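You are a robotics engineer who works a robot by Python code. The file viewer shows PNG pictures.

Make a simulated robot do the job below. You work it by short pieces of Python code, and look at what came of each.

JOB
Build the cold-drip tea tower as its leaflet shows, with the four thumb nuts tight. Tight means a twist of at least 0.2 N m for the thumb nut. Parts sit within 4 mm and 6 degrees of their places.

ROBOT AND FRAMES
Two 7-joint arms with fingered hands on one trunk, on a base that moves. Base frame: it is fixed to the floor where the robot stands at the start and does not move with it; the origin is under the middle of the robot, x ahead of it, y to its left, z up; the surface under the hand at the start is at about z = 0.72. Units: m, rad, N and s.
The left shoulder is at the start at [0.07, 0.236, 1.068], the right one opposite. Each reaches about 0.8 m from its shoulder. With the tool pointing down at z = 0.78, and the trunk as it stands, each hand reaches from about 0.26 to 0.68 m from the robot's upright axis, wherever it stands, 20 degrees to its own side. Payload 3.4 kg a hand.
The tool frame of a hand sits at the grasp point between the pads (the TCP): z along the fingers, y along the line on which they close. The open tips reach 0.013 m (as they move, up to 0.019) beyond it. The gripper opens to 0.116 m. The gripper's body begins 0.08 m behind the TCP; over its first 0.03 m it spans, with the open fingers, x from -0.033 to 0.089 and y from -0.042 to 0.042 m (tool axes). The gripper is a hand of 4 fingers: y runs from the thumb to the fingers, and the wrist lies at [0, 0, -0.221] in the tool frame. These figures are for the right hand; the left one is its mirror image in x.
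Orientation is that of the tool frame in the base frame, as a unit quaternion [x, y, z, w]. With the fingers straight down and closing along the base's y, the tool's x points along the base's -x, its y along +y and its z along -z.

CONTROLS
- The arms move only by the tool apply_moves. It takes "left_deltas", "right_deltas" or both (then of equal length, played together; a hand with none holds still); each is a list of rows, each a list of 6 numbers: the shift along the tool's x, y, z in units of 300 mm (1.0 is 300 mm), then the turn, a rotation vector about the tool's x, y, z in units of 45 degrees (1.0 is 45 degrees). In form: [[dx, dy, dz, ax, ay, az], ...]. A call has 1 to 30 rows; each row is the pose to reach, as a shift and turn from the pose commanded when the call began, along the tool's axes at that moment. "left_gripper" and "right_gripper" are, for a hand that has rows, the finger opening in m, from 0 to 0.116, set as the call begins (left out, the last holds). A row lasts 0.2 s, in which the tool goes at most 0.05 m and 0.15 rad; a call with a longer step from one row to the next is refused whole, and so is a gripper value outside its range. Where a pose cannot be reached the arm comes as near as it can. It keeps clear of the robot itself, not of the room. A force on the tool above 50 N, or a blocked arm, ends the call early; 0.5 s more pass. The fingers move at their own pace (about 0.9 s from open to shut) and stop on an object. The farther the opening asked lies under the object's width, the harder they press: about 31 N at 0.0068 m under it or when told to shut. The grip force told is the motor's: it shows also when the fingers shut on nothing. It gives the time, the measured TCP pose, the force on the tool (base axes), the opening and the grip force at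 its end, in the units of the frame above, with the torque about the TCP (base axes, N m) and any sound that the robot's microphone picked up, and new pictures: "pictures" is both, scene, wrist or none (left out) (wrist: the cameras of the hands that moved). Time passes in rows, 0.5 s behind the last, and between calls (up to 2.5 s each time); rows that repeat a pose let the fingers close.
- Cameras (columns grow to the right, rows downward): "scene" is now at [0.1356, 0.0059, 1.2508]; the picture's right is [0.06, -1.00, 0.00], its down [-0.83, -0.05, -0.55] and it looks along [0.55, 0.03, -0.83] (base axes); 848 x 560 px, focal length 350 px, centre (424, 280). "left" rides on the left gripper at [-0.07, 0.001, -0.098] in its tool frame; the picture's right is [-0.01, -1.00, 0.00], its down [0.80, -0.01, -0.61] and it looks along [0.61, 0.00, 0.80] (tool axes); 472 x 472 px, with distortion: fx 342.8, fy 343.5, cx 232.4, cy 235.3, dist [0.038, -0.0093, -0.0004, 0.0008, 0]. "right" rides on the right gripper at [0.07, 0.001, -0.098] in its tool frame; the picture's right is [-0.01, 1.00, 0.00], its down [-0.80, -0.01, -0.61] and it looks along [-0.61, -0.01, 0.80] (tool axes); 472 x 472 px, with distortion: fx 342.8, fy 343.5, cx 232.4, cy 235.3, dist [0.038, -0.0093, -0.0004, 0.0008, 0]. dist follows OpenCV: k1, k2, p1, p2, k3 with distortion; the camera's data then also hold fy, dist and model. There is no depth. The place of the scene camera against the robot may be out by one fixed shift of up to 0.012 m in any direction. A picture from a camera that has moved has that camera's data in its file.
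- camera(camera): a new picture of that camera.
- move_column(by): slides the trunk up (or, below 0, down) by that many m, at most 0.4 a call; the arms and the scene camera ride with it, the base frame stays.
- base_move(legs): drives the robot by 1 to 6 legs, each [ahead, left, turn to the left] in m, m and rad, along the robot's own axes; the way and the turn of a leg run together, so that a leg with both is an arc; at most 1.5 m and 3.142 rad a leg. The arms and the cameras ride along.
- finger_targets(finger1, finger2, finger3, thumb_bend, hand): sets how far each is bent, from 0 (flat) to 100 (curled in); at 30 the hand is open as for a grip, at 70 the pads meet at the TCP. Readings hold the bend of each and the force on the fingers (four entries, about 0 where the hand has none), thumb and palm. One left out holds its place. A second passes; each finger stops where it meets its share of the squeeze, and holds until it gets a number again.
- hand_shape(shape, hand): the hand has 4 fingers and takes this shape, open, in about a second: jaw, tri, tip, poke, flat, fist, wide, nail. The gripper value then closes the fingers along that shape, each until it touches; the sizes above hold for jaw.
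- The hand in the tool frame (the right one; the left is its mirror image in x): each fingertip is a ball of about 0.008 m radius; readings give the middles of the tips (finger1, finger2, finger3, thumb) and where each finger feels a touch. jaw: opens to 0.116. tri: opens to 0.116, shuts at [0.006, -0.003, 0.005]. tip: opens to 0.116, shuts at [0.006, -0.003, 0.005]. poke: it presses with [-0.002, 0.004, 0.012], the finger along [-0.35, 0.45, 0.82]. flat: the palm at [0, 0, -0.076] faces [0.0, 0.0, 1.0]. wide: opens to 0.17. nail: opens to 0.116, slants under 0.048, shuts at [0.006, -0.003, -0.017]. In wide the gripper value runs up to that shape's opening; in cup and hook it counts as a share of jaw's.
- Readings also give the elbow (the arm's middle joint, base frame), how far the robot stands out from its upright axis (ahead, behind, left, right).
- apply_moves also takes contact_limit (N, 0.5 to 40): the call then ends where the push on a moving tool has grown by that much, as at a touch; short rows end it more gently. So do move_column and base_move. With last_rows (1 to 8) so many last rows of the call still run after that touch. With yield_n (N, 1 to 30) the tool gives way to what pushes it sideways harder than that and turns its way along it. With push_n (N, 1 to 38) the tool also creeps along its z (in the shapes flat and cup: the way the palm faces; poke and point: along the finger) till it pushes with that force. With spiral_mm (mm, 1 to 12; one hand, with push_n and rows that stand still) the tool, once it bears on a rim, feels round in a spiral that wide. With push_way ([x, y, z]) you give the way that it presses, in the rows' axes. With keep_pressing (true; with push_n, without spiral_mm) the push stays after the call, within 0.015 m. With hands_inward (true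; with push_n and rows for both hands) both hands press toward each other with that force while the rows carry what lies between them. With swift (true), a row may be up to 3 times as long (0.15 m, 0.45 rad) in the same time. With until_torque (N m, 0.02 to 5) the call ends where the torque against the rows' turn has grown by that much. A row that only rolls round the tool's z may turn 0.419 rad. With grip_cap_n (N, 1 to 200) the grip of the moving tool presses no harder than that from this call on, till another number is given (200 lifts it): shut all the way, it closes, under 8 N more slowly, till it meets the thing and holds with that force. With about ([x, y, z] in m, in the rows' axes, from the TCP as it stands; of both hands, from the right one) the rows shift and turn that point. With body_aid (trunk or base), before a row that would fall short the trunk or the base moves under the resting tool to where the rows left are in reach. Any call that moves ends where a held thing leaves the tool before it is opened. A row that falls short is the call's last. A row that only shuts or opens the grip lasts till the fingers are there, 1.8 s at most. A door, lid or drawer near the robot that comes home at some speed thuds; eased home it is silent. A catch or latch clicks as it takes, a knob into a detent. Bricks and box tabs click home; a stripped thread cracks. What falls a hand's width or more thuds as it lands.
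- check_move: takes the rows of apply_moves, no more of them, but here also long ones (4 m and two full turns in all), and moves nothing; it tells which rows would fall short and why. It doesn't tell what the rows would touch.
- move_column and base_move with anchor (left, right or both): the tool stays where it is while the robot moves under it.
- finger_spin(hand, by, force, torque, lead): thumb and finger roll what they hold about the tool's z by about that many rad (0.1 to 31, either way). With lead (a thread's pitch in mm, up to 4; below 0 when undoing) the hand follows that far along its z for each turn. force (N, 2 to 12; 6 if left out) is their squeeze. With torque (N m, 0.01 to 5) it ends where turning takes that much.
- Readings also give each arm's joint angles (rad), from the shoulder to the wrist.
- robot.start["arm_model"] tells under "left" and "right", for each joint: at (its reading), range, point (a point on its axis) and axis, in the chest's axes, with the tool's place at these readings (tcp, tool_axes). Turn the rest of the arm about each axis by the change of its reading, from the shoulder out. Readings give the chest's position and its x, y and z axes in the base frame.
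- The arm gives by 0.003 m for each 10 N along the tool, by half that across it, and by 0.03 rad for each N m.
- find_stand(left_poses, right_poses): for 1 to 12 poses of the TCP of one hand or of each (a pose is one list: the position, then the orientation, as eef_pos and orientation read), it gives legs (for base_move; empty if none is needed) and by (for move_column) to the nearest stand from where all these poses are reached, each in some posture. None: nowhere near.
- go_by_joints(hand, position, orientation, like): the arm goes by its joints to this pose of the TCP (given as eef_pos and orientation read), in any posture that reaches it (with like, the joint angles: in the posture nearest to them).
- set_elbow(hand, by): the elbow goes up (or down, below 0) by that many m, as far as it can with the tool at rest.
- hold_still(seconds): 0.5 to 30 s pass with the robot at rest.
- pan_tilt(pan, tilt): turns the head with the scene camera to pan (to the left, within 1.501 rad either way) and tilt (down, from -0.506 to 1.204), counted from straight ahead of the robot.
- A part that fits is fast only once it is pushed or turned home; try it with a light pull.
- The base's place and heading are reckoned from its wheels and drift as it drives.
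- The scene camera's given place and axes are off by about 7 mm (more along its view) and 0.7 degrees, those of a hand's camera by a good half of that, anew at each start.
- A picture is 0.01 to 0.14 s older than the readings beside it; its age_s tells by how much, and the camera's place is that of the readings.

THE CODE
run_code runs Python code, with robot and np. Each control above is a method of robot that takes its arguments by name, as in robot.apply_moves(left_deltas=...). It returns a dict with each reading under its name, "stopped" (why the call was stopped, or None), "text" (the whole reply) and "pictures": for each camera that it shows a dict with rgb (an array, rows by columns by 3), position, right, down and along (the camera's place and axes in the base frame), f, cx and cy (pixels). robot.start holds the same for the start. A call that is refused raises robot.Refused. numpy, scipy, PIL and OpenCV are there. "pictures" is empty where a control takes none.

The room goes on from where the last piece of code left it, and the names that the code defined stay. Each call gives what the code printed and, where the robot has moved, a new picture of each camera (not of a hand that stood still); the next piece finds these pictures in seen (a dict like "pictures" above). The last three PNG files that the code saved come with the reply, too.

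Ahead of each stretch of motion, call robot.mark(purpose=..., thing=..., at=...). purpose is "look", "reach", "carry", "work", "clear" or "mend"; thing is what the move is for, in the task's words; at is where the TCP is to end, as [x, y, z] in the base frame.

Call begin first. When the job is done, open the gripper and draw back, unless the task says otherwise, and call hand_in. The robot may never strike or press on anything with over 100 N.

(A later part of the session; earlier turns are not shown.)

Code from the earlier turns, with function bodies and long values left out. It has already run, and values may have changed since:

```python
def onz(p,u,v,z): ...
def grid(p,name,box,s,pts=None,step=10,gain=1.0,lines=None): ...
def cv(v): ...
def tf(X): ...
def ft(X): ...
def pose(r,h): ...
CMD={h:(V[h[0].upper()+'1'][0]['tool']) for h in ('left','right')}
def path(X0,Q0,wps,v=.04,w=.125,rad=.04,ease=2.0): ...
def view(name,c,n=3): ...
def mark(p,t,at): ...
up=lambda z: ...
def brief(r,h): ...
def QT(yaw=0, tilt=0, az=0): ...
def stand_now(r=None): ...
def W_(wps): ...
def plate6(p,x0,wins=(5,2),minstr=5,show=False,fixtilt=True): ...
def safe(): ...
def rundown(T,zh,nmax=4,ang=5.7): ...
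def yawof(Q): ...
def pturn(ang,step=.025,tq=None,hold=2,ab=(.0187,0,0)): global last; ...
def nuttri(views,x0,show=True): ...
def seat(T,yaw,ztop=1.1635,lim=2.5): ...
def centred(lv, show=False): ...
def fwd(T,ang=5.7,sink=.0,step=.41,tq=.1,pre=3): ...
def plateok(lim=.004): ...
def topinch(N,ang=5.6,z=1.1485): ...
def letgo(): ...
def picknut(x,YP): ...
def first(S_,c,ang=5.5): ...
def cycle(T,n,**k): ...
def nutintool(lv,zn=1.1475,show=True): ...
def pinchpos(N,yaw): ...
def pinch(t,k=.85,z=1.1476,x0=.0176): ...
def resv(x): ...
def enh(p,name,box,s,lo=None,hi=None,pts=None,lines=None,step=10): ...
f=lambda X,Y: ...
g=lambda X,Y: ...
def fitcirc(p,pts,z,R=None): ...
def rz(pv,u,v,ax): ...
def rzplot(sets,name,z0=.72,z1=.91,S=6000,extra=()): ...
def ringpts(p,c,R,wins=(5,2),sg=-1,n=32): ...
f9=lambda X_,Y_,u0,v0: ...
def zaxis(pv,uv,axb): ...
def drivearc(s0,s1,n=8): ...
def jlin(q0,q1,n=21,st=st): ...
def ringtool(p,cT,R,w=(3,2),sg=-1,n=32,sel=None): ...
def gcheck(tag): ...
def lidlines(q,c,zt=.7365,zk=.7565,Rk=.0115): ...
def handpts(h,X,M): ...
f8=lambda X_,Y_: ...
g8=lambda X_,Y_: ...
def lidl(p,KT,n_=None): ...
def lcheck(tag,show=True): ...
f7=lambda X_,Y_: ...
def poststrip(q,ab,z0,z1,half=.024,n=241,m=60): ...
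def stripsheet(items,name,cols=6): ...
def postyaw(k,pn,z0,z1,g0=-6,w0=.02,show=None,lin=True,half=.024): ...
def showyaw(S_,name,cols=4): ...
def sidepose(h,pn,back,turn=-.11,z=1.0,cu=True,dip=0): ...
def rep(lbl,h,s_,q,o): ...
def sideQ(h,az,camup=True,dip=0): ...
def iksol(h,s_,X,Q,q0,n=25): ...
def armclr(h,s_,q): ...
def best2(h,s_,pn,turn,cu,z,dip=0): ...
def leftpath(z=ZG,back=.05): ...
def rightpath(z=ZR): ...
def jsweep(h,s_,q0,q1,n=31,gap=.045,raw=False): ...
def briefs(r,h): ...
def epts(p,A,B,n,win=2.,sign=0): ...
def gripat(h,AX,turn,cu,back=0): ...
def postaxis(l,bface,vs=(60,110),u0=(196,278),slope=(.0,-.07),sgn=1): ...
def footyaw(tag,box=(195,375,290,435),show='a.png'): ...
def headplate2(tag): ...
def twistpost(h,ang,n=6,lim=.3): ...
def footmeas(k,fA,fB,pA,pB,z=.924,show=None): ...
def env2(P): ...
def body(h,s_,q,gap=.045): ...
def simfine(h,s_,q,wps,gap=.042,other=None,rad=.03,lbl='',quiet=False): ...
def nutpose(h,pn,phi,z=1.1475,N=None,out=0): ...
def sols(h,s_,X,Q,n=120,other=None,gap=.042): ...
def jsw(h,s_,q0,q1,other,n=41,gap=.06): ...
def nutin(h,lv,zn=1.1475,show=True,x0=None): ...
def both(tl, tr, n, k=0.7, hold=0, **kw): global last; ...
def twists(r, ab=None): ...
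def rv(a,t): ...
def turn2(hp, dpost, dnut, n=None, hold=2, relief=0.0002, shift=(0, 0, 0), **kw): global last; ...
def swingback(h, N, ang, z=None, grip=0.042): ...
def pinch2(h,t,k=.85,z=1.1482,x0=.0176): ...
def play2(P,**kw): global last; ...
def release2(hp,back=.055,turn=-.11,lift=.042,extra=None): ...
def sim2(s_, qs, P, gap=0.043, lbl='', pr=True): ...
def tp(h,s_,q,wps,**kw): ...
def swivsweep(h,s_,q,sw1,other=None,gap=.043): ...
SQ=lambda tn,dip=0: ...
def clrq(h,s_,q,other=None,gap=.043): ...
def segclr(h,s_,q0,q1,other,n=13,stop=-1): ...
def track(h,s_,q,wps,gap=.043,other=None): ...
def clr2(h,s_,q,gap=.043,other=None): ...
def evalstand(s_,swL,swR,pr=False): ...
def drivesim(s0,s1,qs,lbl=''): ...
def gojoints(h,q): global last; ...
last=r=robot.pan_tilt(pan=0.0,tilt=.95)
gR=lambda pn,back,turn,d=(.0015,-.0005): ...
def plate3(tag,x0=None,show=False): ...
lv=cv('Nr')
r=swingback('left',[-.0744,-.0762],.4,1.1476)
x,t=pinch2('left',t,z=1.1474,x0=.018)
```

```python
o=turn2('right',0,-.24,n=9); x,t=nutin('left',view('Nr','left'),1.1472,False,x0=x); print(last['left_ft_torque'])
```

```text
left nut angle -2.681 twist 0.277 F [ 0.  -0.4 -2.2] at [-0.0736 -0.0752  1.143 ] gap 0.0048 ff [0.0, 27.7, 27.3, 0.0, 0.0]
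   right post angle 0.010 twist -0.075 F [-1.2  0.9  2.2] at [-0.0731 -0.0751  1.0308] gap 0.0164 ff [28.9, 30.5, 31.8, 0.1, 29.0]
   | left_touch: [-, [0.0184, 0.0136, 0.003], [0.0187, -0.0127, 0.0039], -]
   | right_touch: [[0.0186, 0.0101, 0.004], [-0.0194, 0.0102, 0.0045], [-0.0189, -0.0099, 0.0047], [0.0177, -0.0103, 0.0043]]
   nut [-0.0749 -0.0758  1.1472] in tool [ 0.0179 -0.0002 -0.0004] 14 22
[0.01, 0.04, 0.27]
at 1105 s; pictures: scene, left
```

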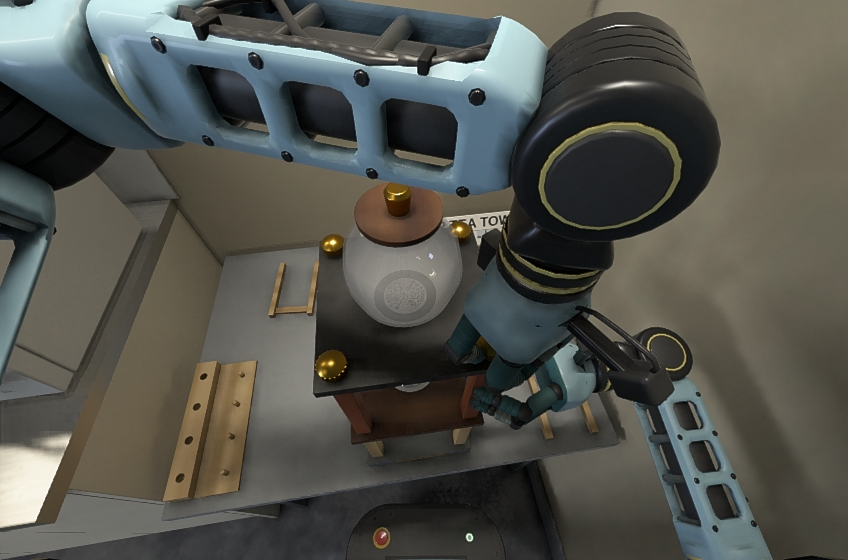

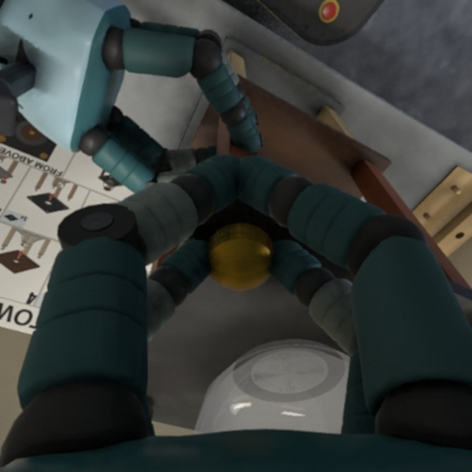

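```python
o=turn2('right',0,-.07,n=3); x,t=nutin('left',view('Nr','left'),1.1472,False,x0=x); print(last['left_ft_torque'])
```

```text
left nut angle -2.752 twist 0.317 F [ 1.5 -0.4 -2.3] at [-0.0744 -0.0754  1.1431] gap 0.005 ff [0.1, 28.4, 27.8, 0.0, 0.0]
   right post angle 0.007 twist -0.089 F [-2.3  0.9  1.6] at [-0.0733 -0.075   1.0307] gap 0.0164 ff [28.9, 30.4, 32.0, 0.1, 29.2]
   | left_touch: [-, [0.0182, 0.0135, 0.0041], [0.0189, -0.0131, 0.004], -]
   | right_touch: [[0.0191, 0.0095, 0.0041], [-0.0194, 0.0098, 0.0035], [-0.0192, -0.009, 0.0047], [0.0176, -0.0099, 0.0047]]
   nut [-0.075  -0.0751  1.1472] in tool [ 0.0185 -0.0001 -0.0003] 16 24
[-0.03, 0.04, 0.3]
at 1106 s; pictures: scene, left
```

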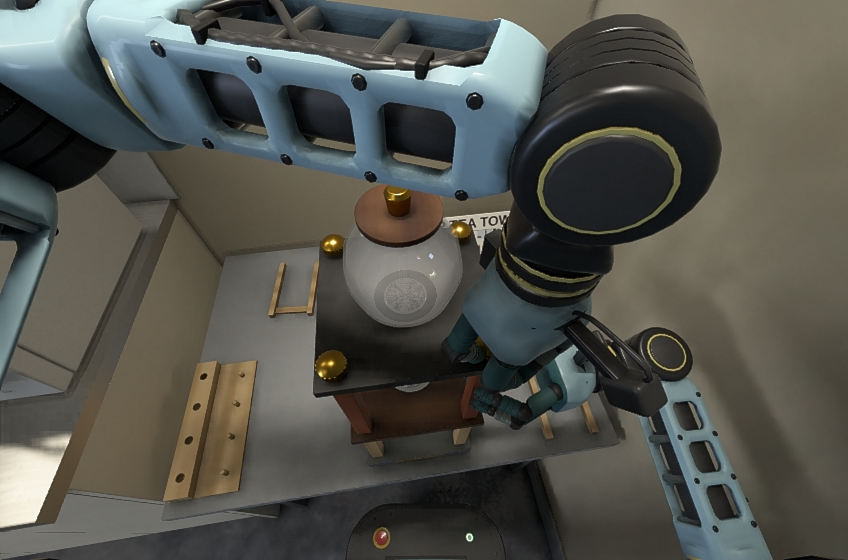

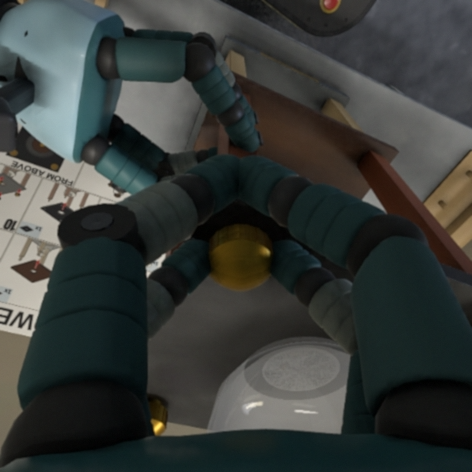

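```python
mark('clear','thumb nut (near right) and its upper post',CMD['left'][0]+up(.042))
r=release2('right',back=.028,turn=-.04); brief(r,'left'); briefs(r,'right')
lv=view('Le7','left',n=5); RV=view('Re7','right',n=5); plate3('e7'); plate6(lv,[0.001,0,1.131,0.005],wins=(4,2,1.5))
for z0,z1 in((.94,.98),(.98,1.02),(1.02,1.06)): print('NR',np.round(postyaw('Le7','NR',z0,z1,g0=0,lin=False),1))
grid(RV,'a.png',(190,320,300,390),10,gain=2.2,step=5)
sE=stand_now(); qs={h:np.array(r[h+'_joint angles']) for h in('left','right')}
wR=[gR('FR',.028,-.11)]; wL=[((-.05,-.14,1.195),QT(-2.0)),((.04,-.135,1.195),QT(-1.4)),nutpose('left','FR',-.4,1.183,N=[.0765,-.075])]
q2=sim2(sE,qs,{'left':tp('left',sE,qs['left'],wL,v=.022),'right':tp('right',sE,qs['right'],wR,v=.016)})
q3=sim2(sE,q2,{'left':tp('left',sE,q2['left'],[nutpose('left','FR',-.4),nutpose('left','FR',.65)],v=.012,rad=.001),'right':tp('right',sE,q2['right'],[gR('FR',0,-.12),gR('FR',0,.1)],v=.015,rad=.001)})
```

```text
left t 1108.7 tab [-0.0942 -0.0816  1.1886] lean [-0.002 -0.001] yaw -2.758 F [1.2, -0.4, -0.9] T [-0.01, 0.01, 0.01] gap 0.0418 ff [0.0, 0.0, 0.1, 0.1, 0.1, 0.1]
   q [1.984, 0.077, -1.407, 1.862, 2.021, -1.627, 0.787] elbow(tab) [-0.003  0.207  1.378] chest [0.0323, 0.0758, 1.2664]
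right t 1108.7 tab [-0.074  -0.1082  1.0299] turn -0.048 dip 0.003 roll -0.005 F [ 0.6 -0.8  0.9] T [-0.    0.01  0.02] gap 0.0426 ff [0.1, 0.1, 0.1, 0.1, 0.1, 0.0]
   q [-0.347, 0.278, 0.12, 2.066, 1.883, -1.639, 0.162] elbow [-0.387 -0.286  1.01 ] chest 1.2664 stopped None
   plate [-0.0035  0.0005  0.0037] moved [ 0.0002 -0.0002 -0.0048] [4, 24, 17, 7]
plate6 [ 0.0003 -0.0022  1.1321 -0.0021] [15, 1, 0, 10] 9
NR [ 0.1 20.3  1. ]
NR [ 6.4 21.6  0.9]
NR [-0.2 19.5  0.8]
    left err 0.000 jl 0.331 plates 0.039 posts 0.043 globe 0.031 chest 0.058 [ 2.04  0.06 -1.72  1.32  2.06 -1.58  1.75] E [-0.01  0.2   1.39] sw 0.40
    right err 0.000 jl 0.372 wallR 0.024 posts 0.010 cyl 0.054 [ 0.14  0.22 -0.03  1.6   1.8  -1.57  0.17] E [-0.26 -0.29  1.01] sw -1.31
      arms apart 0.072 rows 16
    left err 0.000 jl 0.248 plates 0.004 posts 0.010 globe 0.015 [ 2.09  0.08 -1.89  1.38  2.13 -1.43  2.75] E [-0.01  0.21  1.4 ] sw 0.54
    right err 0.000 jl 0.302 wallR 0.032 posts 0.009 cyl 0.038 [ 0.33  0.19 -0.14  1.39  1.81 -1.7   0.12] E [-0.21 -0.28  1.02] sw -1.31
      arms apart 0.042 rows 14
at 1109 s; pictures: scene, right, left, a.png
```

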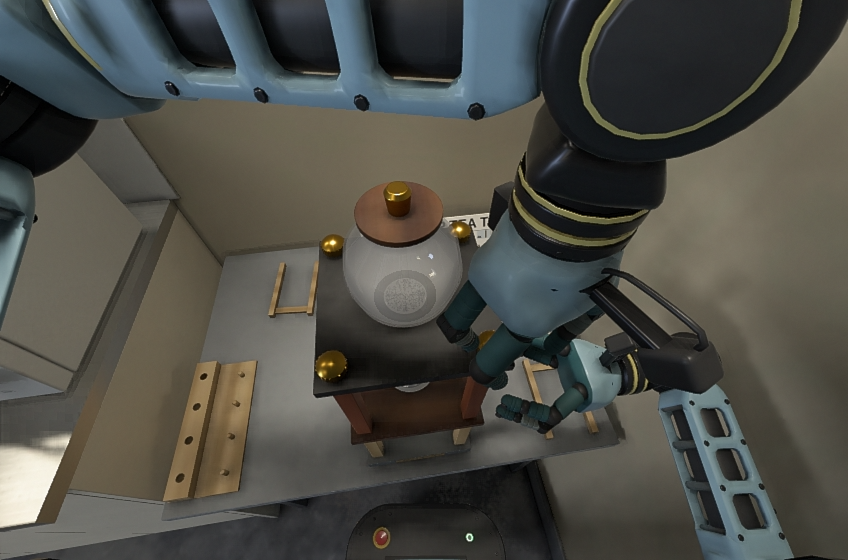

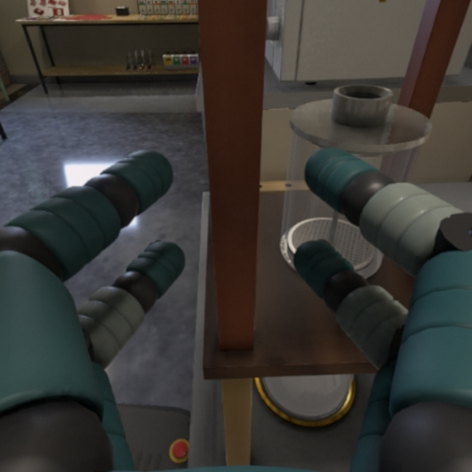

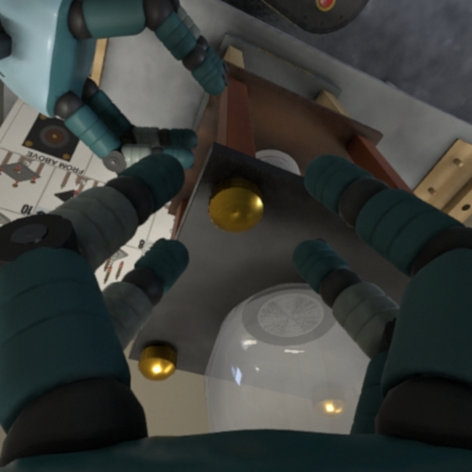

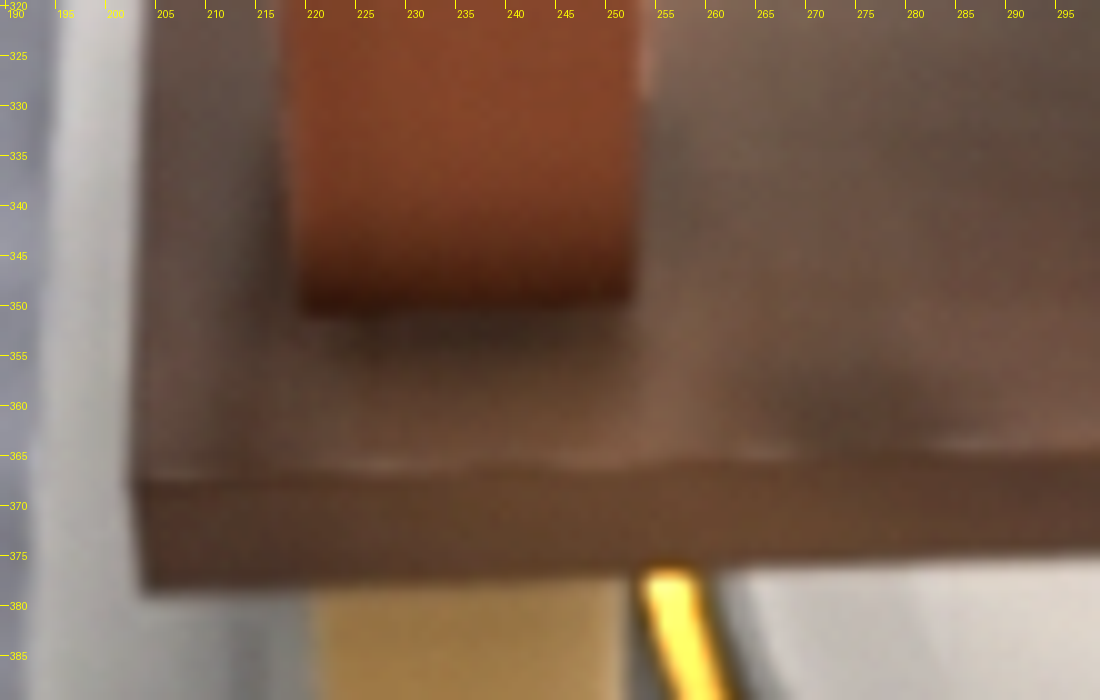

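```python
mark('mend','thumb nut (far right), to square its upper post',ft(wL[-1][0]))
r=play2({'left':path(*CMD['left'],W_(wL),v=.022,rad=.03),'right':path(*CMD['right'],W_(wR),v=.013)}); brief(r,'left'); briefs(r,'right')
lv=view('Lf1','left',n=5); RV=view('Rf1','right',n=5); x,t=nutin('left',lv,zn=1.1472,x0=[.076,-.075],show=False); plate3('f1')
for z0,z1 in((.94,.98),(.98,1.02),(1.02,1.06)): print('FR',np.round(postyaw('Lf1','FR',z0,z1,g0=-6,lin=False),1))
grid(RV,'a.png',(180,315,290,385),10,gain=2.2,step=5)
```

```text
left t 1112.4 tab [ 0.0833 -0.093   1.1838] lean [0.001 0.002] yaw -1.187 F [-0.1, 0.3, 0.9] T [0.0, 0.0, 0.0] gap 0.0418 ff [0.0, 0.0, 0.0, 0.0, 0.0, 0.1]
   q [2.054, 0.051, -1.73, 1.316, 2.068, -1.573, 1.752] elbow(tab) [-0.006  0.199  1.391] chest [0.0343, 0.0766, 1.2662]
right t 1112.4 tab [ 0.0719 -0.1058  1.0311] turn -0.102 dip -0.001 roll -0.001 F [ 0.2 -0.3 -0.2] T [-0.01  0.01  0.  ] gap 0.0426 ff [0.0, 0.0, 0.0, 0.0, 0.1, 0.1]
   q [0.15, 0.23, -0.031, 1.602, 1.805, -1.569, 0.171] elbow [-0.253 -0.288  1.012] chest 1.2662 stopped None
   nut [ 0.0761 -0.0758  1.1472] in tool [ 0.0187 -0.0001  0.0368] 24 24
   plate [-0.0034  0.0003  0.0038] moved [ 0.0003 -0.0003 -0.0047] [5, 26, 30, 24]
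FR [-5.6 20.5  1. ]
FR [-5.4 20.4  0.9]
FR [-5.2 20.5  0.8]
at 1112 s; pictures: scene, right, left, a.png
```

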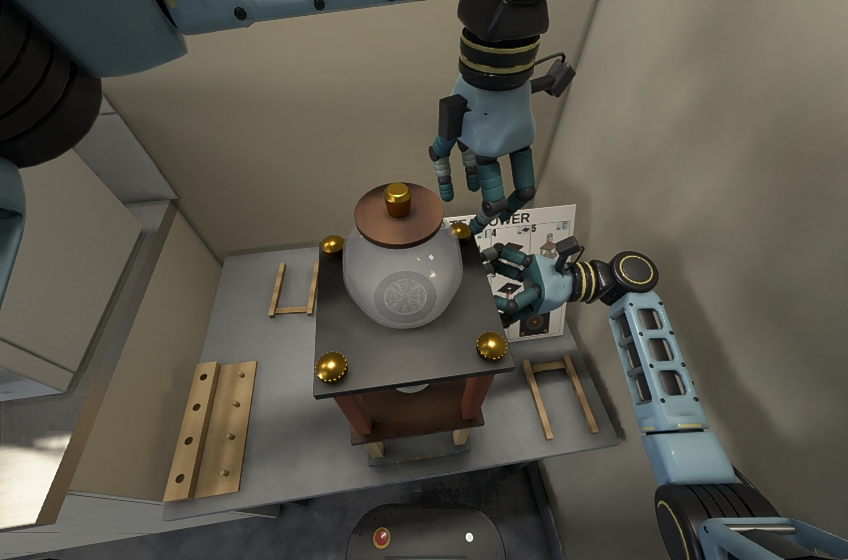

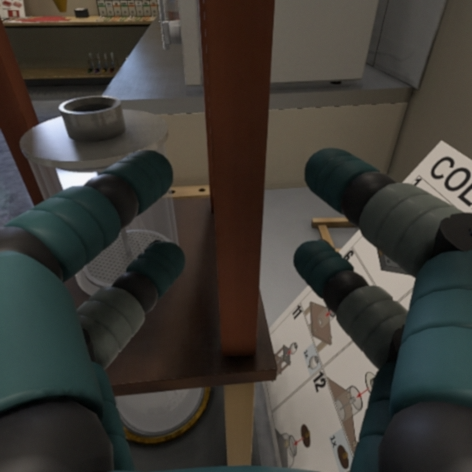

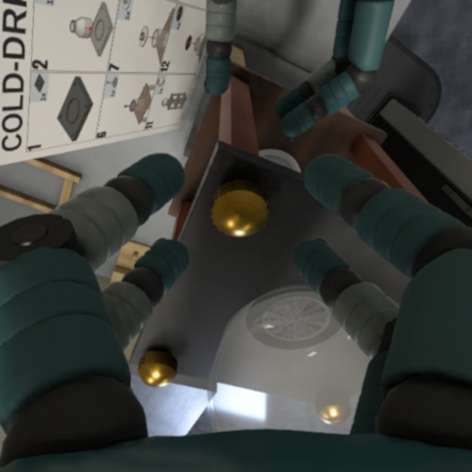

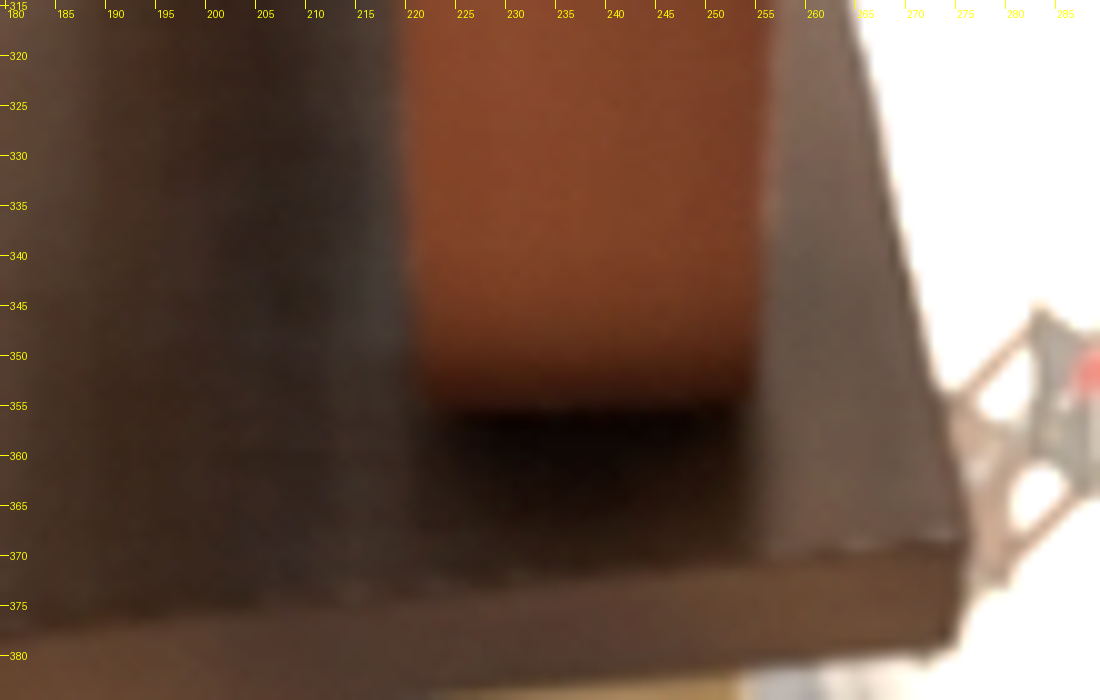

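```python
X,Q=RV['tool']; f_=onz(RV,238,355.7,.924); tf_=Q.inv().apply(f_-X); print('foot face',tf(f_),'tool',tf_.round(4))
postaxis(RV,tf(f_)[1],vs=(250,300),u0=(207,275),slope=(.04,-.057))
assert abs(tf_[1])<.002 and .016<tf_[2]<.026
X,Q=CMD['right']; tr=(X+Q.apply([0,tf_[1],tf_[2]+.01-.0045]),Q)
X,Q=CMD['left']; Xm,Qm=pose(last,'left'); d=Qm.apply([t[0]-.0178,t[1]-.0002,0]); d[2]=1.1492-Xm[2]; tl=(X+d,Q)
mark('mend','thumb nut (far right) and its upper post',tl[0])
r=both(tl,tr,6); brief(r,'left'); briefs(r,'right')
lv=view('Lf2','left'); x,t=nutin('left',lv,zn=1.1472,x0=x,show=False); RV=view('Rf2','right'); postaxis(RV,tf(f_)[1],vs=(300,350),u0=(200,283),slope=(.05,-.075))
```

```text
foot face [ 0.0745 -0.0849  0.924 ] tool [-0.1073  0.0001  0.0212]
250 [215.8 250. ] [260.5 250. ] [ 0.0745 -0.0849  1.0038] tool [-0.0275  0.      0.0212] w 0.0198
300 [218.1 300. ] [261.8 300. ] [ 0.0755 -0.0849  0.9713] tool [-0.0601  0.001   0.0213] w 0.0218
left t 1113.9 tab [ 0.0825 -0.0935  1.1491] lean [ 0.002 -0.001] yaw -1.187 F [-0.1, 0.6, 1.1] T [0.02, -0.05, -0.02] gap 0.0418 ff [0.1, 0.1, 0.0, 0.1, 0.0, 0.0]
   q [2.004, 0.061, -1.758, 1.372, 2.023, -1.511, 1.78] elbow(tab) [0.002 0.206 1.378] chest [0.0342, 0.0768, 1.2662]
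right t 1113.9 tab [ 0.0758 -0.0805  1.0303] turn -0.104 dip 0.003 roll 0.001 F [ 0.4 -0.2 -0.1] T [-0.01  0.01  0.01] gap 0.0426 ff [0.0, 0.0, 0.0, 0.1, 0.0, 0.0]
   q [0.15, 0.194, -0.075, 1.616, 1.765, -1.524, 0.176] elbow [-0.254 -0.274  1.01 ] chest 1.2662 stopped None
   nut [ 0.0762 -0.0764  1.1472] in tool [0.0176 0.0006 0.0026] 23 24
300 [212.1 300. ] [263.1 300. ] [ 0.0744 -0.0849  0.9993] tool [-0.0311 -0.0006 -0.0048] w 0.0198
350 [215.2 350. ] [266. 350.] [ 0.0758 -0.0849  0.9664] tool [-0.064   0.0008 -0.0046] w 0.0226
at 1114 s; pictures: scene, right, left
```

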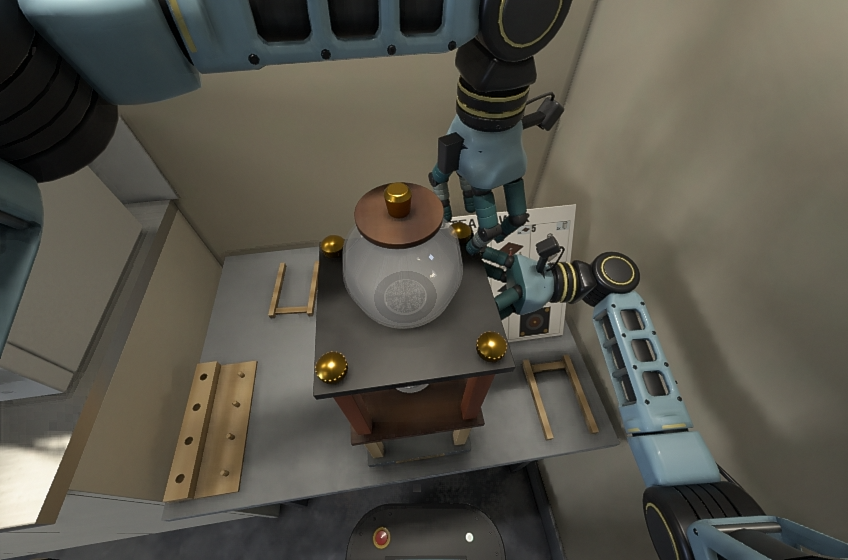

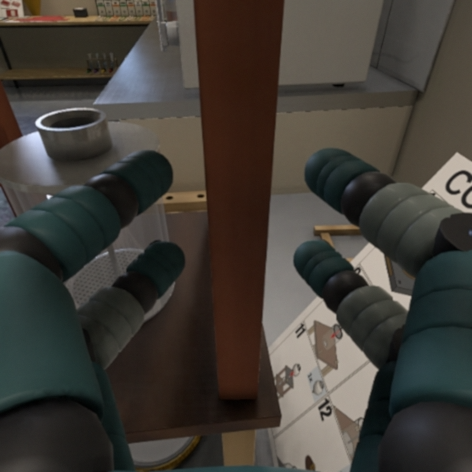

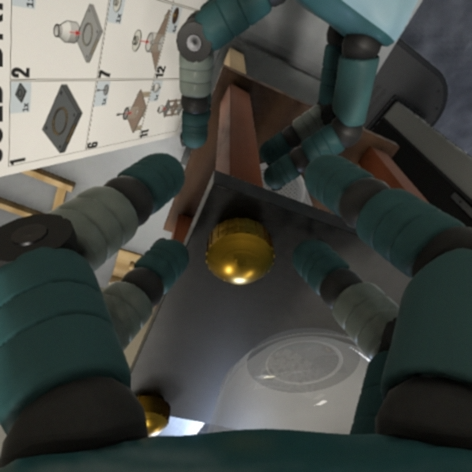

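```python
X,Q=CMD['right']; pr=[(X+Q.apply([0,-.0005,.0004]),Q)]*9
X,Q=CMD['left']; pl=[(X+Q.apply([-.0004,.0004,.0018]),Q)]*9
r=play2({'left':pl,'right':pr},left_gripper=0.0,right_gripper=0.0,grip_cap_n=200); twists(r)
x,t=nutin('left',view('Nr','left'),1.1472,False,x0=x)
assert abs(t[0]-.018)<.002 and np.linalg.norm(r['right_wrist_force'])<4 and np.linalg.norm(r['left_wrist_force'])<4
mark('mend','thumb nut (far right), slackened and retightened',CMD['left'][0])
turn2('right',.04,.75,n=19); x,t=nutin('left',view('Nr','left'),1.1472,False,x0=x); plate3('f2');
```

```text
left nut angle -1.187 twist -0.083 F [-0.2 -0.1 -0.1] at [ 0.0759 -0.075   1.1433] gap 0.0061 ff [0.0, 25.6, 25.3, 0.1, 0.1]
   right post angle -0.104 twist -0.051 F [-0.2  0.3  0. ] at [ 0.076  -0.0749  1.0294] gap 0.0159 ff [29.1, 27.4, 26.2, 0.0, 31.0]
   | left_touch: [-, [0.0192, 0.0134, 0.0041], [0.0166, -0.0136, 0.0035], -]
   | right_touch: [[0.0188, 0.0109, 0.004], [-0.0194, 0.0108, 0.0034], [-0.0192, -0.0084, 0.0042], [0.0177, -0.0094, 0.0047]]
   nut [ 0.0755 -0.0763  1.1472] in tool [ 0.0174 -0.      0.0001] 15 24
   left nut angle -0.451 twist -0.163 F [-6.5  3.  -1.5] at [ 0.074  -0.076   1.1434] gap 0.0061 ff [0.1, 26.6, 29.8, 0.0, 0.0]
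   right post angle -0.075 twist -0.044 F [ 6.3 -1.8  0.5] at [ 0.0775 -0.0753  1.0306] gap 0.0162 ff [33.9, 30.2, 26.2, 0.0, 30.9]
   | left_touch: [-, [0.0178, 0.0128, 0.0039], [0.0174, -0.0128, 0.0042], -]
   | right_touch: [[0.0181, 0.0107, 0.0032], [-0.0189, 0.0106, 0.0038], [-0.0196, -0.0091, 0.0045], [0.0181, -0.0095, 0.0038]]
   nut [ 0.079  -0.078   1.1472] in tool [ 0.014  -0.0003  0.0006] 14 23
   plate [-0.0036 -0.0041  0.045 ] moved [ 0.     -0.0047  0.0365] [8, 28, 30, 19]
at 1122 s; pictures: scene, right, left
```

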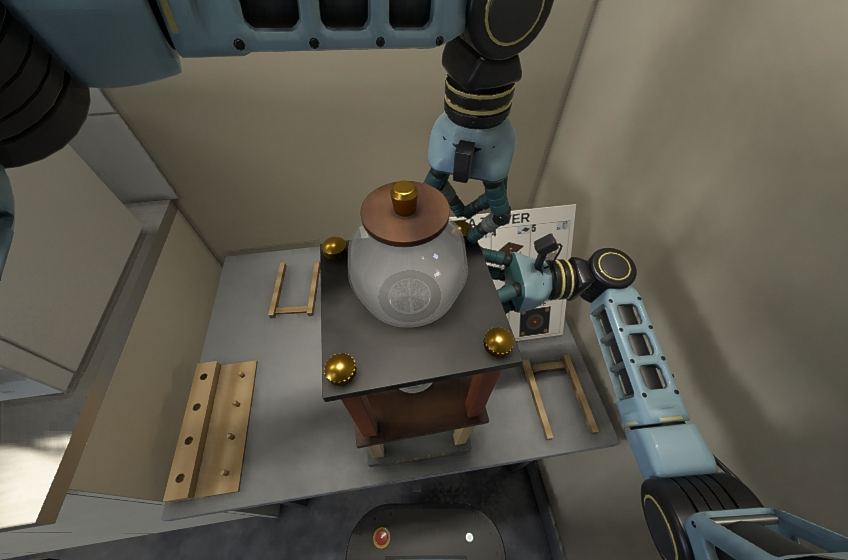

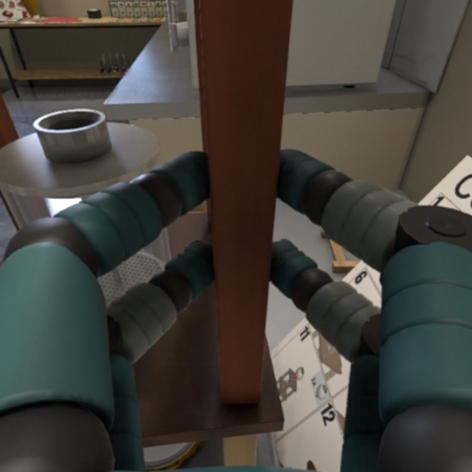

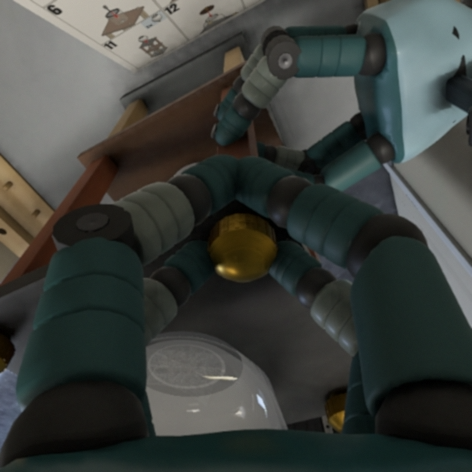

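```python
r=swingback('left',[.0768,-.0765],-.5,1.1476); twists(r)
x,t=nutin('left',view('Nr','left'),1.1472,False,x0=[.0765,-.0765]); plate3('f3');
```

```text
left nut angle -0.934 twist -0.072 F [-0.4 -0.5  0.4] at [ 0.0776 -0.0747  1.1437] gap 0.0429 ff [0.0, 0.0, 0.1, 0.0, 0.1]
   right post angle -0.075 twist -0.112 F [-0.5  0.6  1.4] at [ 0.0754 -0.0744  1.0296] gap 0.016 ff [32.5, 28.1, 27.4, 0.0, 32.6]
   | right_touch: [[0.0197, 0.0102, 0.004], [-0.0191, 0.0099, 0.0038], [-0.0193, -0.0109, 0.0038], [0.0183, -0.0099, 0.0039]]
   nut [ 0.0759 -0.0765  1.1472] in tool [ 0.0187 -0.002   0.0002] 20 22
   plate [-0.0039 -0.0007  0.0164] moved [-0.0002 -0.0013  0.0078] [6, 28, 30, 24]
at 1126 s; pictures: scene, right, left
```

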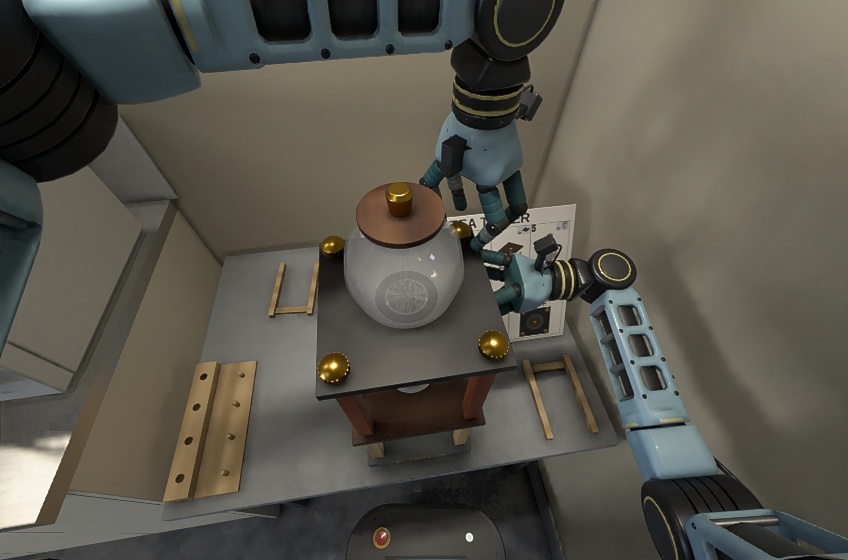

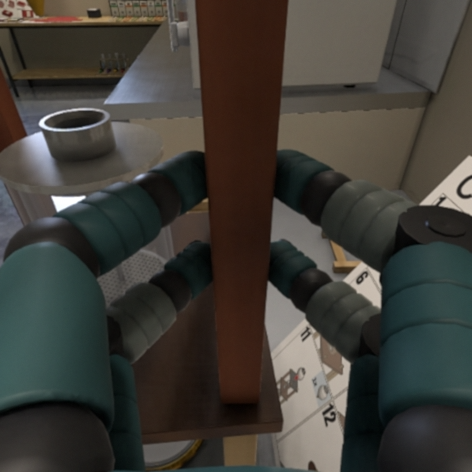

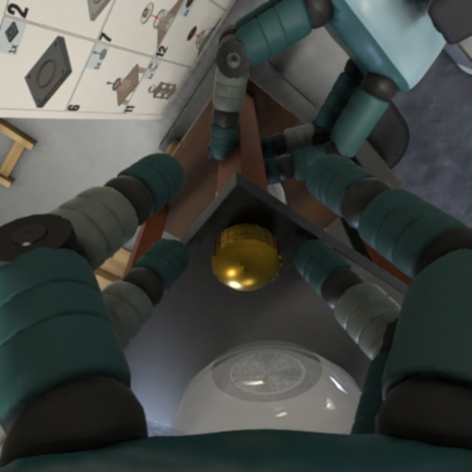

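```python
x,t=pinch2('left',t,z=1.1476,x0=.0186)
assert abs(t[0]-.0185)<.0017
o=turn2('right',.01,.35,n=10); x,t=nutin('left',view('Nr','left'),1.1472,False,x0=x); plate3('f4');
```

```text
left nut angle -0.934 twist -0.022 F [-0.1 -0.1  0. ] at [ 0.075  -0.0763  1.1417] gap 0.0075 ff [0.0, 5.6, 5.5, 0.1, 0.1]
   right post angle -0.077 twist -0.148 F [0.7 0.5 2.6] at [ 0.0754 -0.0745  1.0296] gap 0.016 ff [32.4, 28.1, 27.4, 0.0, 32.8]
   | left_touch: [-, [0.0175, 0.0131, 0.004], [0.0192, -0.0126, 0.0038], -]
   | right_touch: [[0.0188, 0.0095, 0.0039], [-0.0189, 0.0103, 0.0044], [-0.019, -0.0098, 0.0039], [0.0182, -0.0091, 0.0045]]
   nut [ 0.0764 -0.0769  1.1472] in tool [ 0.0171  0.0008 -0.0005] 16 22
   left nut angle -0.593 twist -0.130 F [-0.6 -1.6 -3.2] at [ 0.0761 -0.0756  1.1419] gap 0.0071 ff [0.0, 28.0, 29.0, 0.0, 0.1]
   right post angle -0.062 twist -0.027 F [0.8 2.5 2.4] at [ 0.0766 -0.0743  1.0303] gap 0.016 ff [31.9, 27.2, 28.3, 0.0, 30.6]
   | left_touch: [-, [0.0188, 0.013, 0.0042], [0.0179, -0.0125, 0.0034], -]
   | right_touch: [[0.0188, 0.0104, 0.0037], [-0.0187, 0.0098, 0.0029], [-0.0189, -0.0094, 0.0042], [0.0186, -0.01, 0.0042]]
   nut [ 0.0779 -0.077   1.1472] in tool [ 0.0171  0.0002 -0.0011] 14 23
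   plate [-0.0038 -0.0007  0.0121] moved [-0.0001 -0.0013  0.0035] [5, 27, 30, 25]
at 1134 s; pictures: scene, right, left
```

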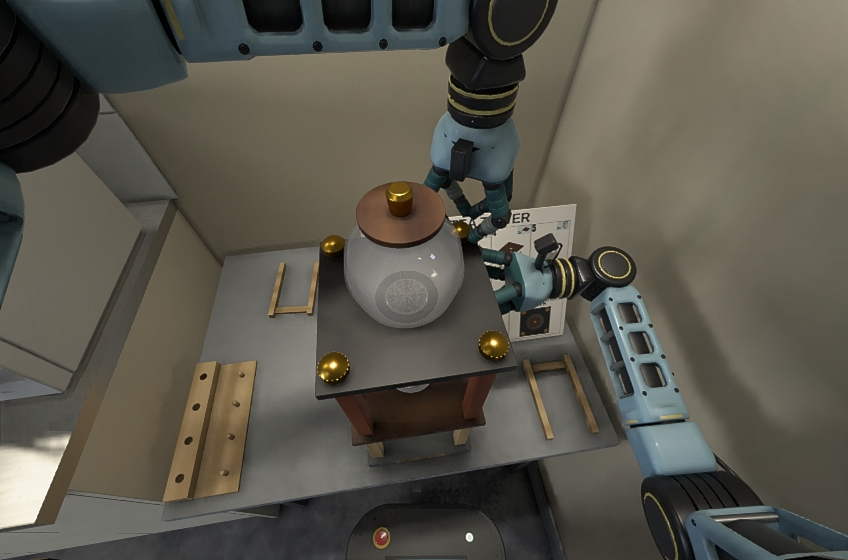

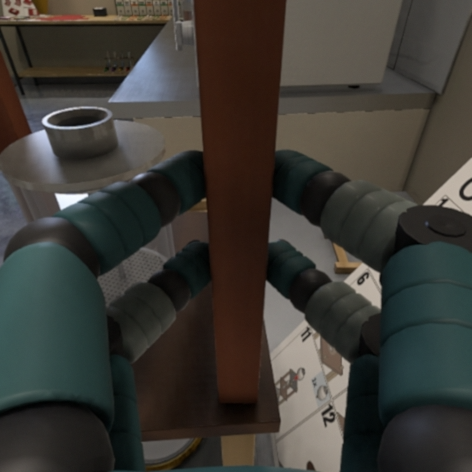

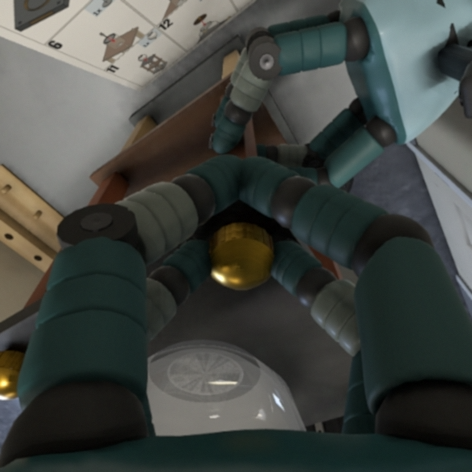

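```python
o=turn2('right',.085,.12,n=5); x,t=nutin('left',view('Nr','left'),1.1472,False,x0=x); plate3('f5')
RV=view('Rf3','right',n=5); grid(RV,'a.png',(180,370,290,440),10,gain=2.6,step=5)
```

```text
left nut angle -0.472 twist -0.089 F [-0.5 -0.9 -1.8] at [ 0.0764 -0.0767  1.1435] gap 0.0071 ff [0.1, 28.0, 29.3, 0.1, 0.0]
   right post angle 0.012 twist -0.215 F [ 1.2  1.6 -0.1] at [ 0.0778 -0.0752  1.0301] gap 0.0161 ff [33.8, 27.5, 27.5, 0.1, 32.4]
   | left_touch: [-, [0.0193, 0.0127, 0.0047], [0.0195, -0.0122, 0.0042], -]
   | right_touch: [[0.0187, 0.0091, 0.0038], [-0.0193, 0.0105, 0.0038], [-0.0185, -0.0099, 0.0037], [0.0185, -0.0103, 0.0045]]
   nut [ 0.0771 -0.0775  1.1472] in tool [ 0.0179 -0.     -0.0005] 13 21
   plate [-0.0047 -0.0023  0.0334] moved [-0.0011 -0.0029  0.0248] [5, 28, 30, 25]
at 1145 s; pictures: scene, right, left, a.png
```

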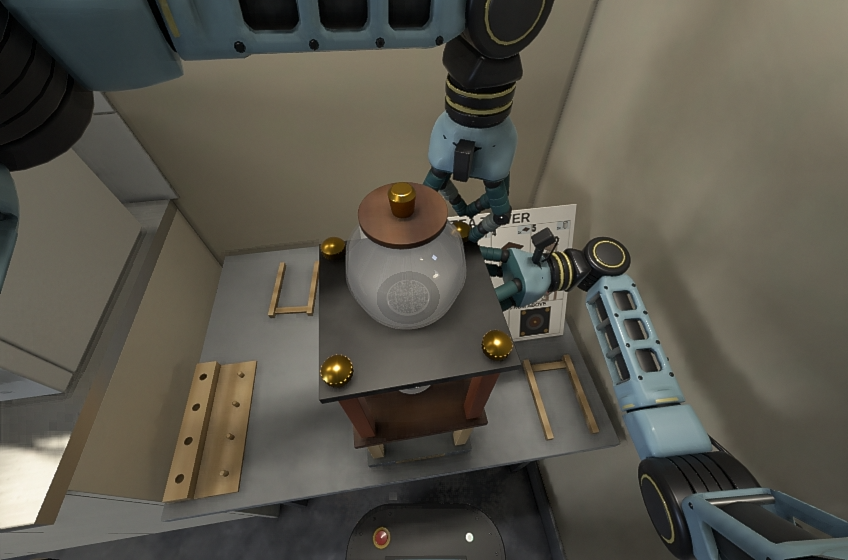

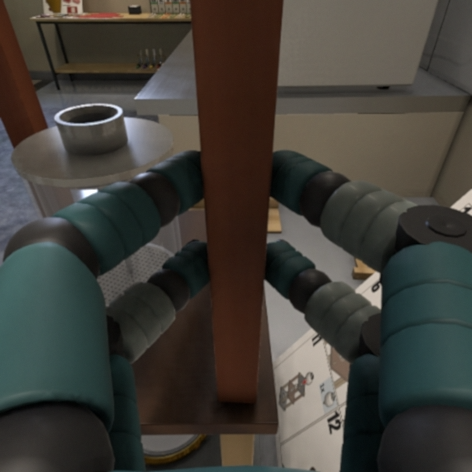

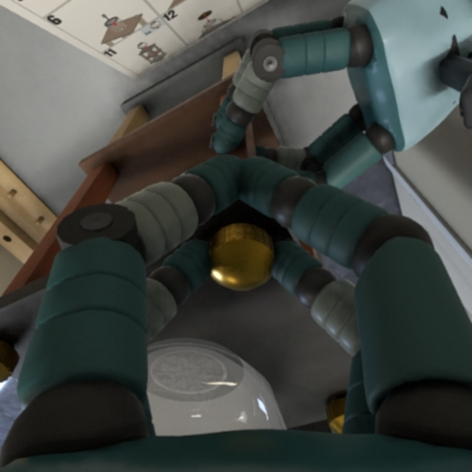

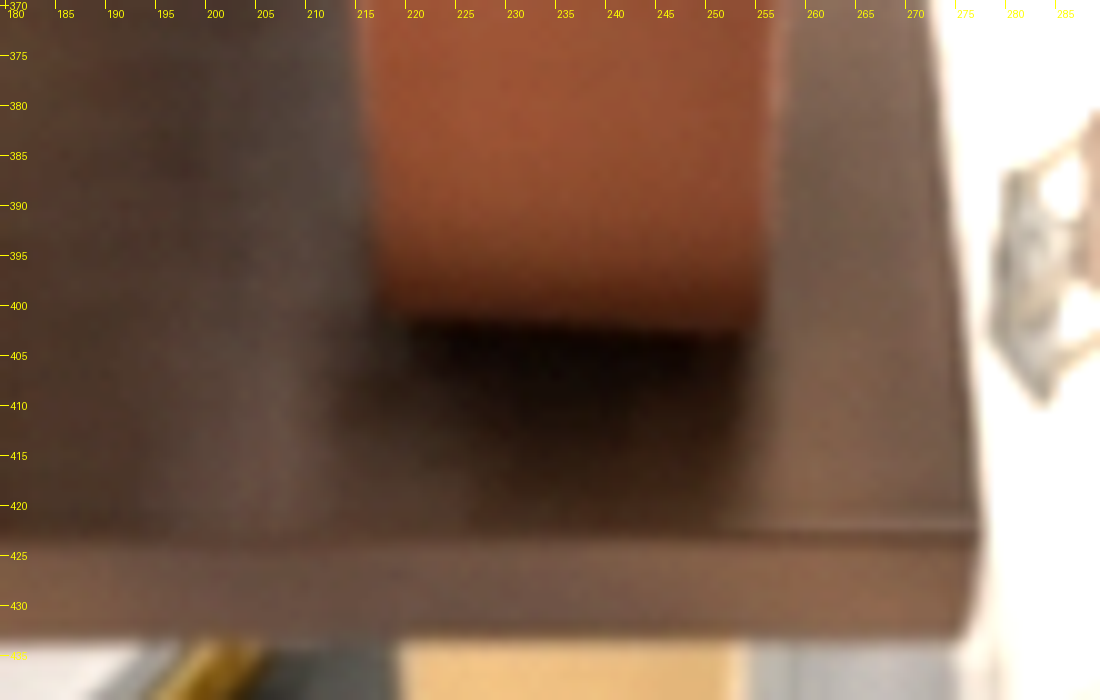

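```python
o=turn2('right',0,.3,n=9); x,t=nutin('left',view('Nr','left'),1.1472,False,x0=x); plate3('f6')
RV=view('Rf4','right',n=5); grid(RV,'a.png',(180,370,290,440),10,gain=2.6,step=5)
```

```text
left nut angle -0.170 twist -0.059 F [-2.5 -0.1 -1.4] at [ 0.0775 -0.0753  1.1433] gap 0.0071 ff [0.1, 28.4, 29.3, 0.0, 0.1]
   right post angle 0.018 twist -0.137 F [3.2 1.3 0.2] at [ 0.0774 -0.0754  1.03  ] gap 0.0161 ff [35.4, 26.9, 28.1, 0.0, 30.8]
   | left_touch: [-, [0.0191, 0.0128, 0.0044], [0.0187, -0.0136, 0.0045], -]
   | right_touch: [[0.0193, 0.01, 0.004], [-0.019, 0.0108, 0.0032], [-0.0187, -0.0099, 0.0047], [0.0176, -0.0093, 0.0032]]
   nut [ 0.0777 -0.0767  1.1472] in tool [ 0.0181  0.     -0.0006] 14 22
   plate [-0.0035 -0.0008  0.0139] moved [ 0.0002 -0.0014  0.0053] [6, 27, 30, 23]
at 1156 s; pictures: scene, right, left, a.png
```

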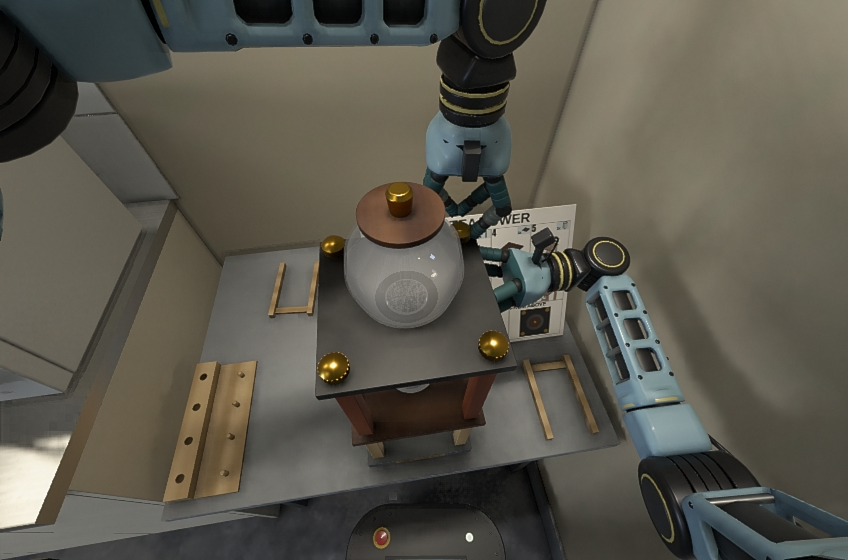

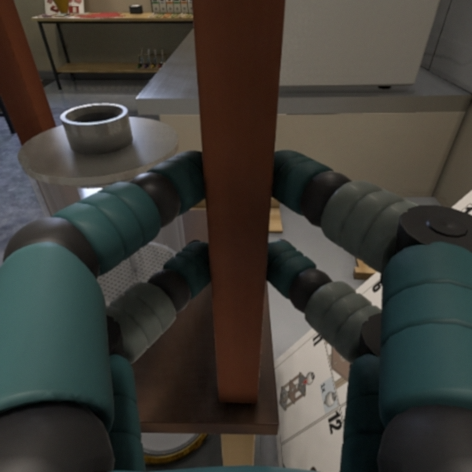

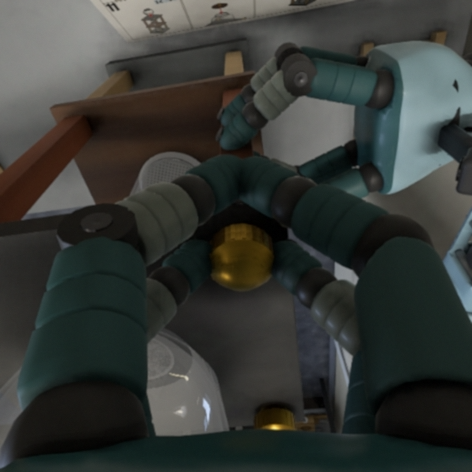

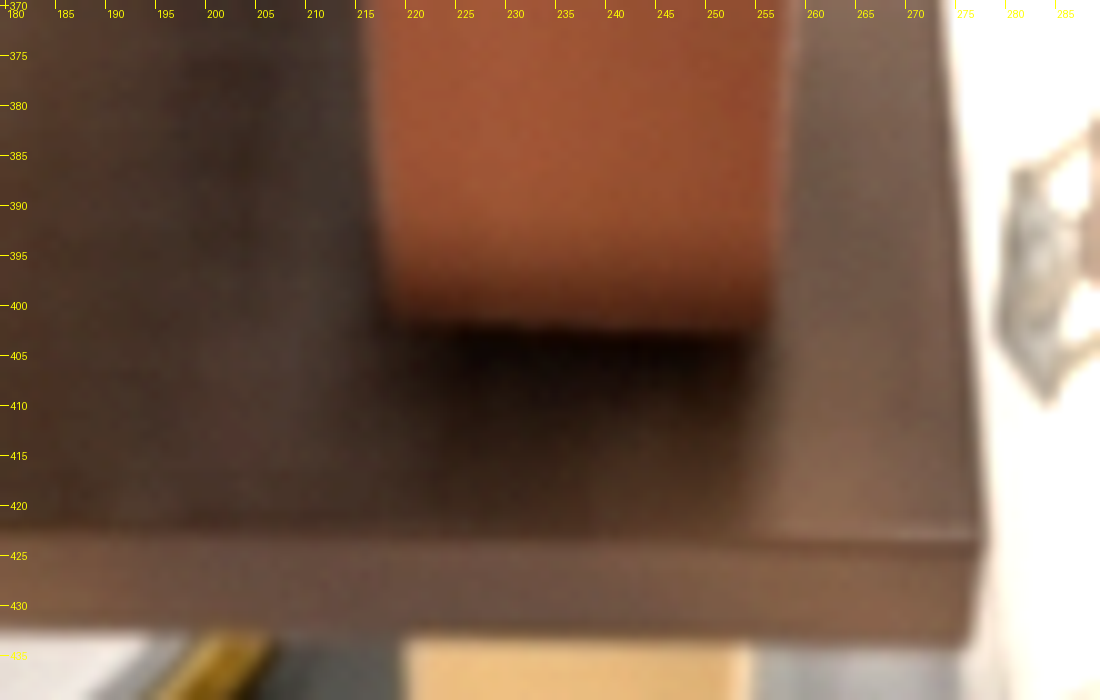

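```python
o=turn2('right',-.015,-.55,n=14); x,t=nutin('left',view('Nr','left'),1.1472,False,x0=x); plate3('f7');
```

```text
left nut angle -0.710 twist 0.140 F [-0.5 -1.  -1.1] at [ 0.0754 -0.0761  1.143 ] gap 0.0071 ff [0.1, 28.3, 30.2, 0.0, 0.0]
   right post angle 0.010 twist -0.039 F [0.3 1.6 3.2] at [ 0.0764 -0.0749  1.0306] gap 0.0164 ff [33.2, 26.8, 28.8, 0.0, 31.3]
   | left_touch: [-, [0.0183, 0.0127, 0.0041], [0.0191, -0.0127, 0.0036], -]
   | right_touch: [[0.0193, 0.0103, 0.0049], [-0.0197, 0.0099, 0.0038], [-0.0184, -0.01, 0.0042], [0.0182, -0.0093, 0.0047]]
   nut [ 0.0766 -0.0765  1.1472] in tool [ 0.0176  0.0005 -0.0004] 12 24
   plate [-0.0032 -0.      0.0038] moved [ 0.0005 -0.0007 -0.0047] [4, 27, 30, 22]
at 1164 s; pictures: scene, right, left
```

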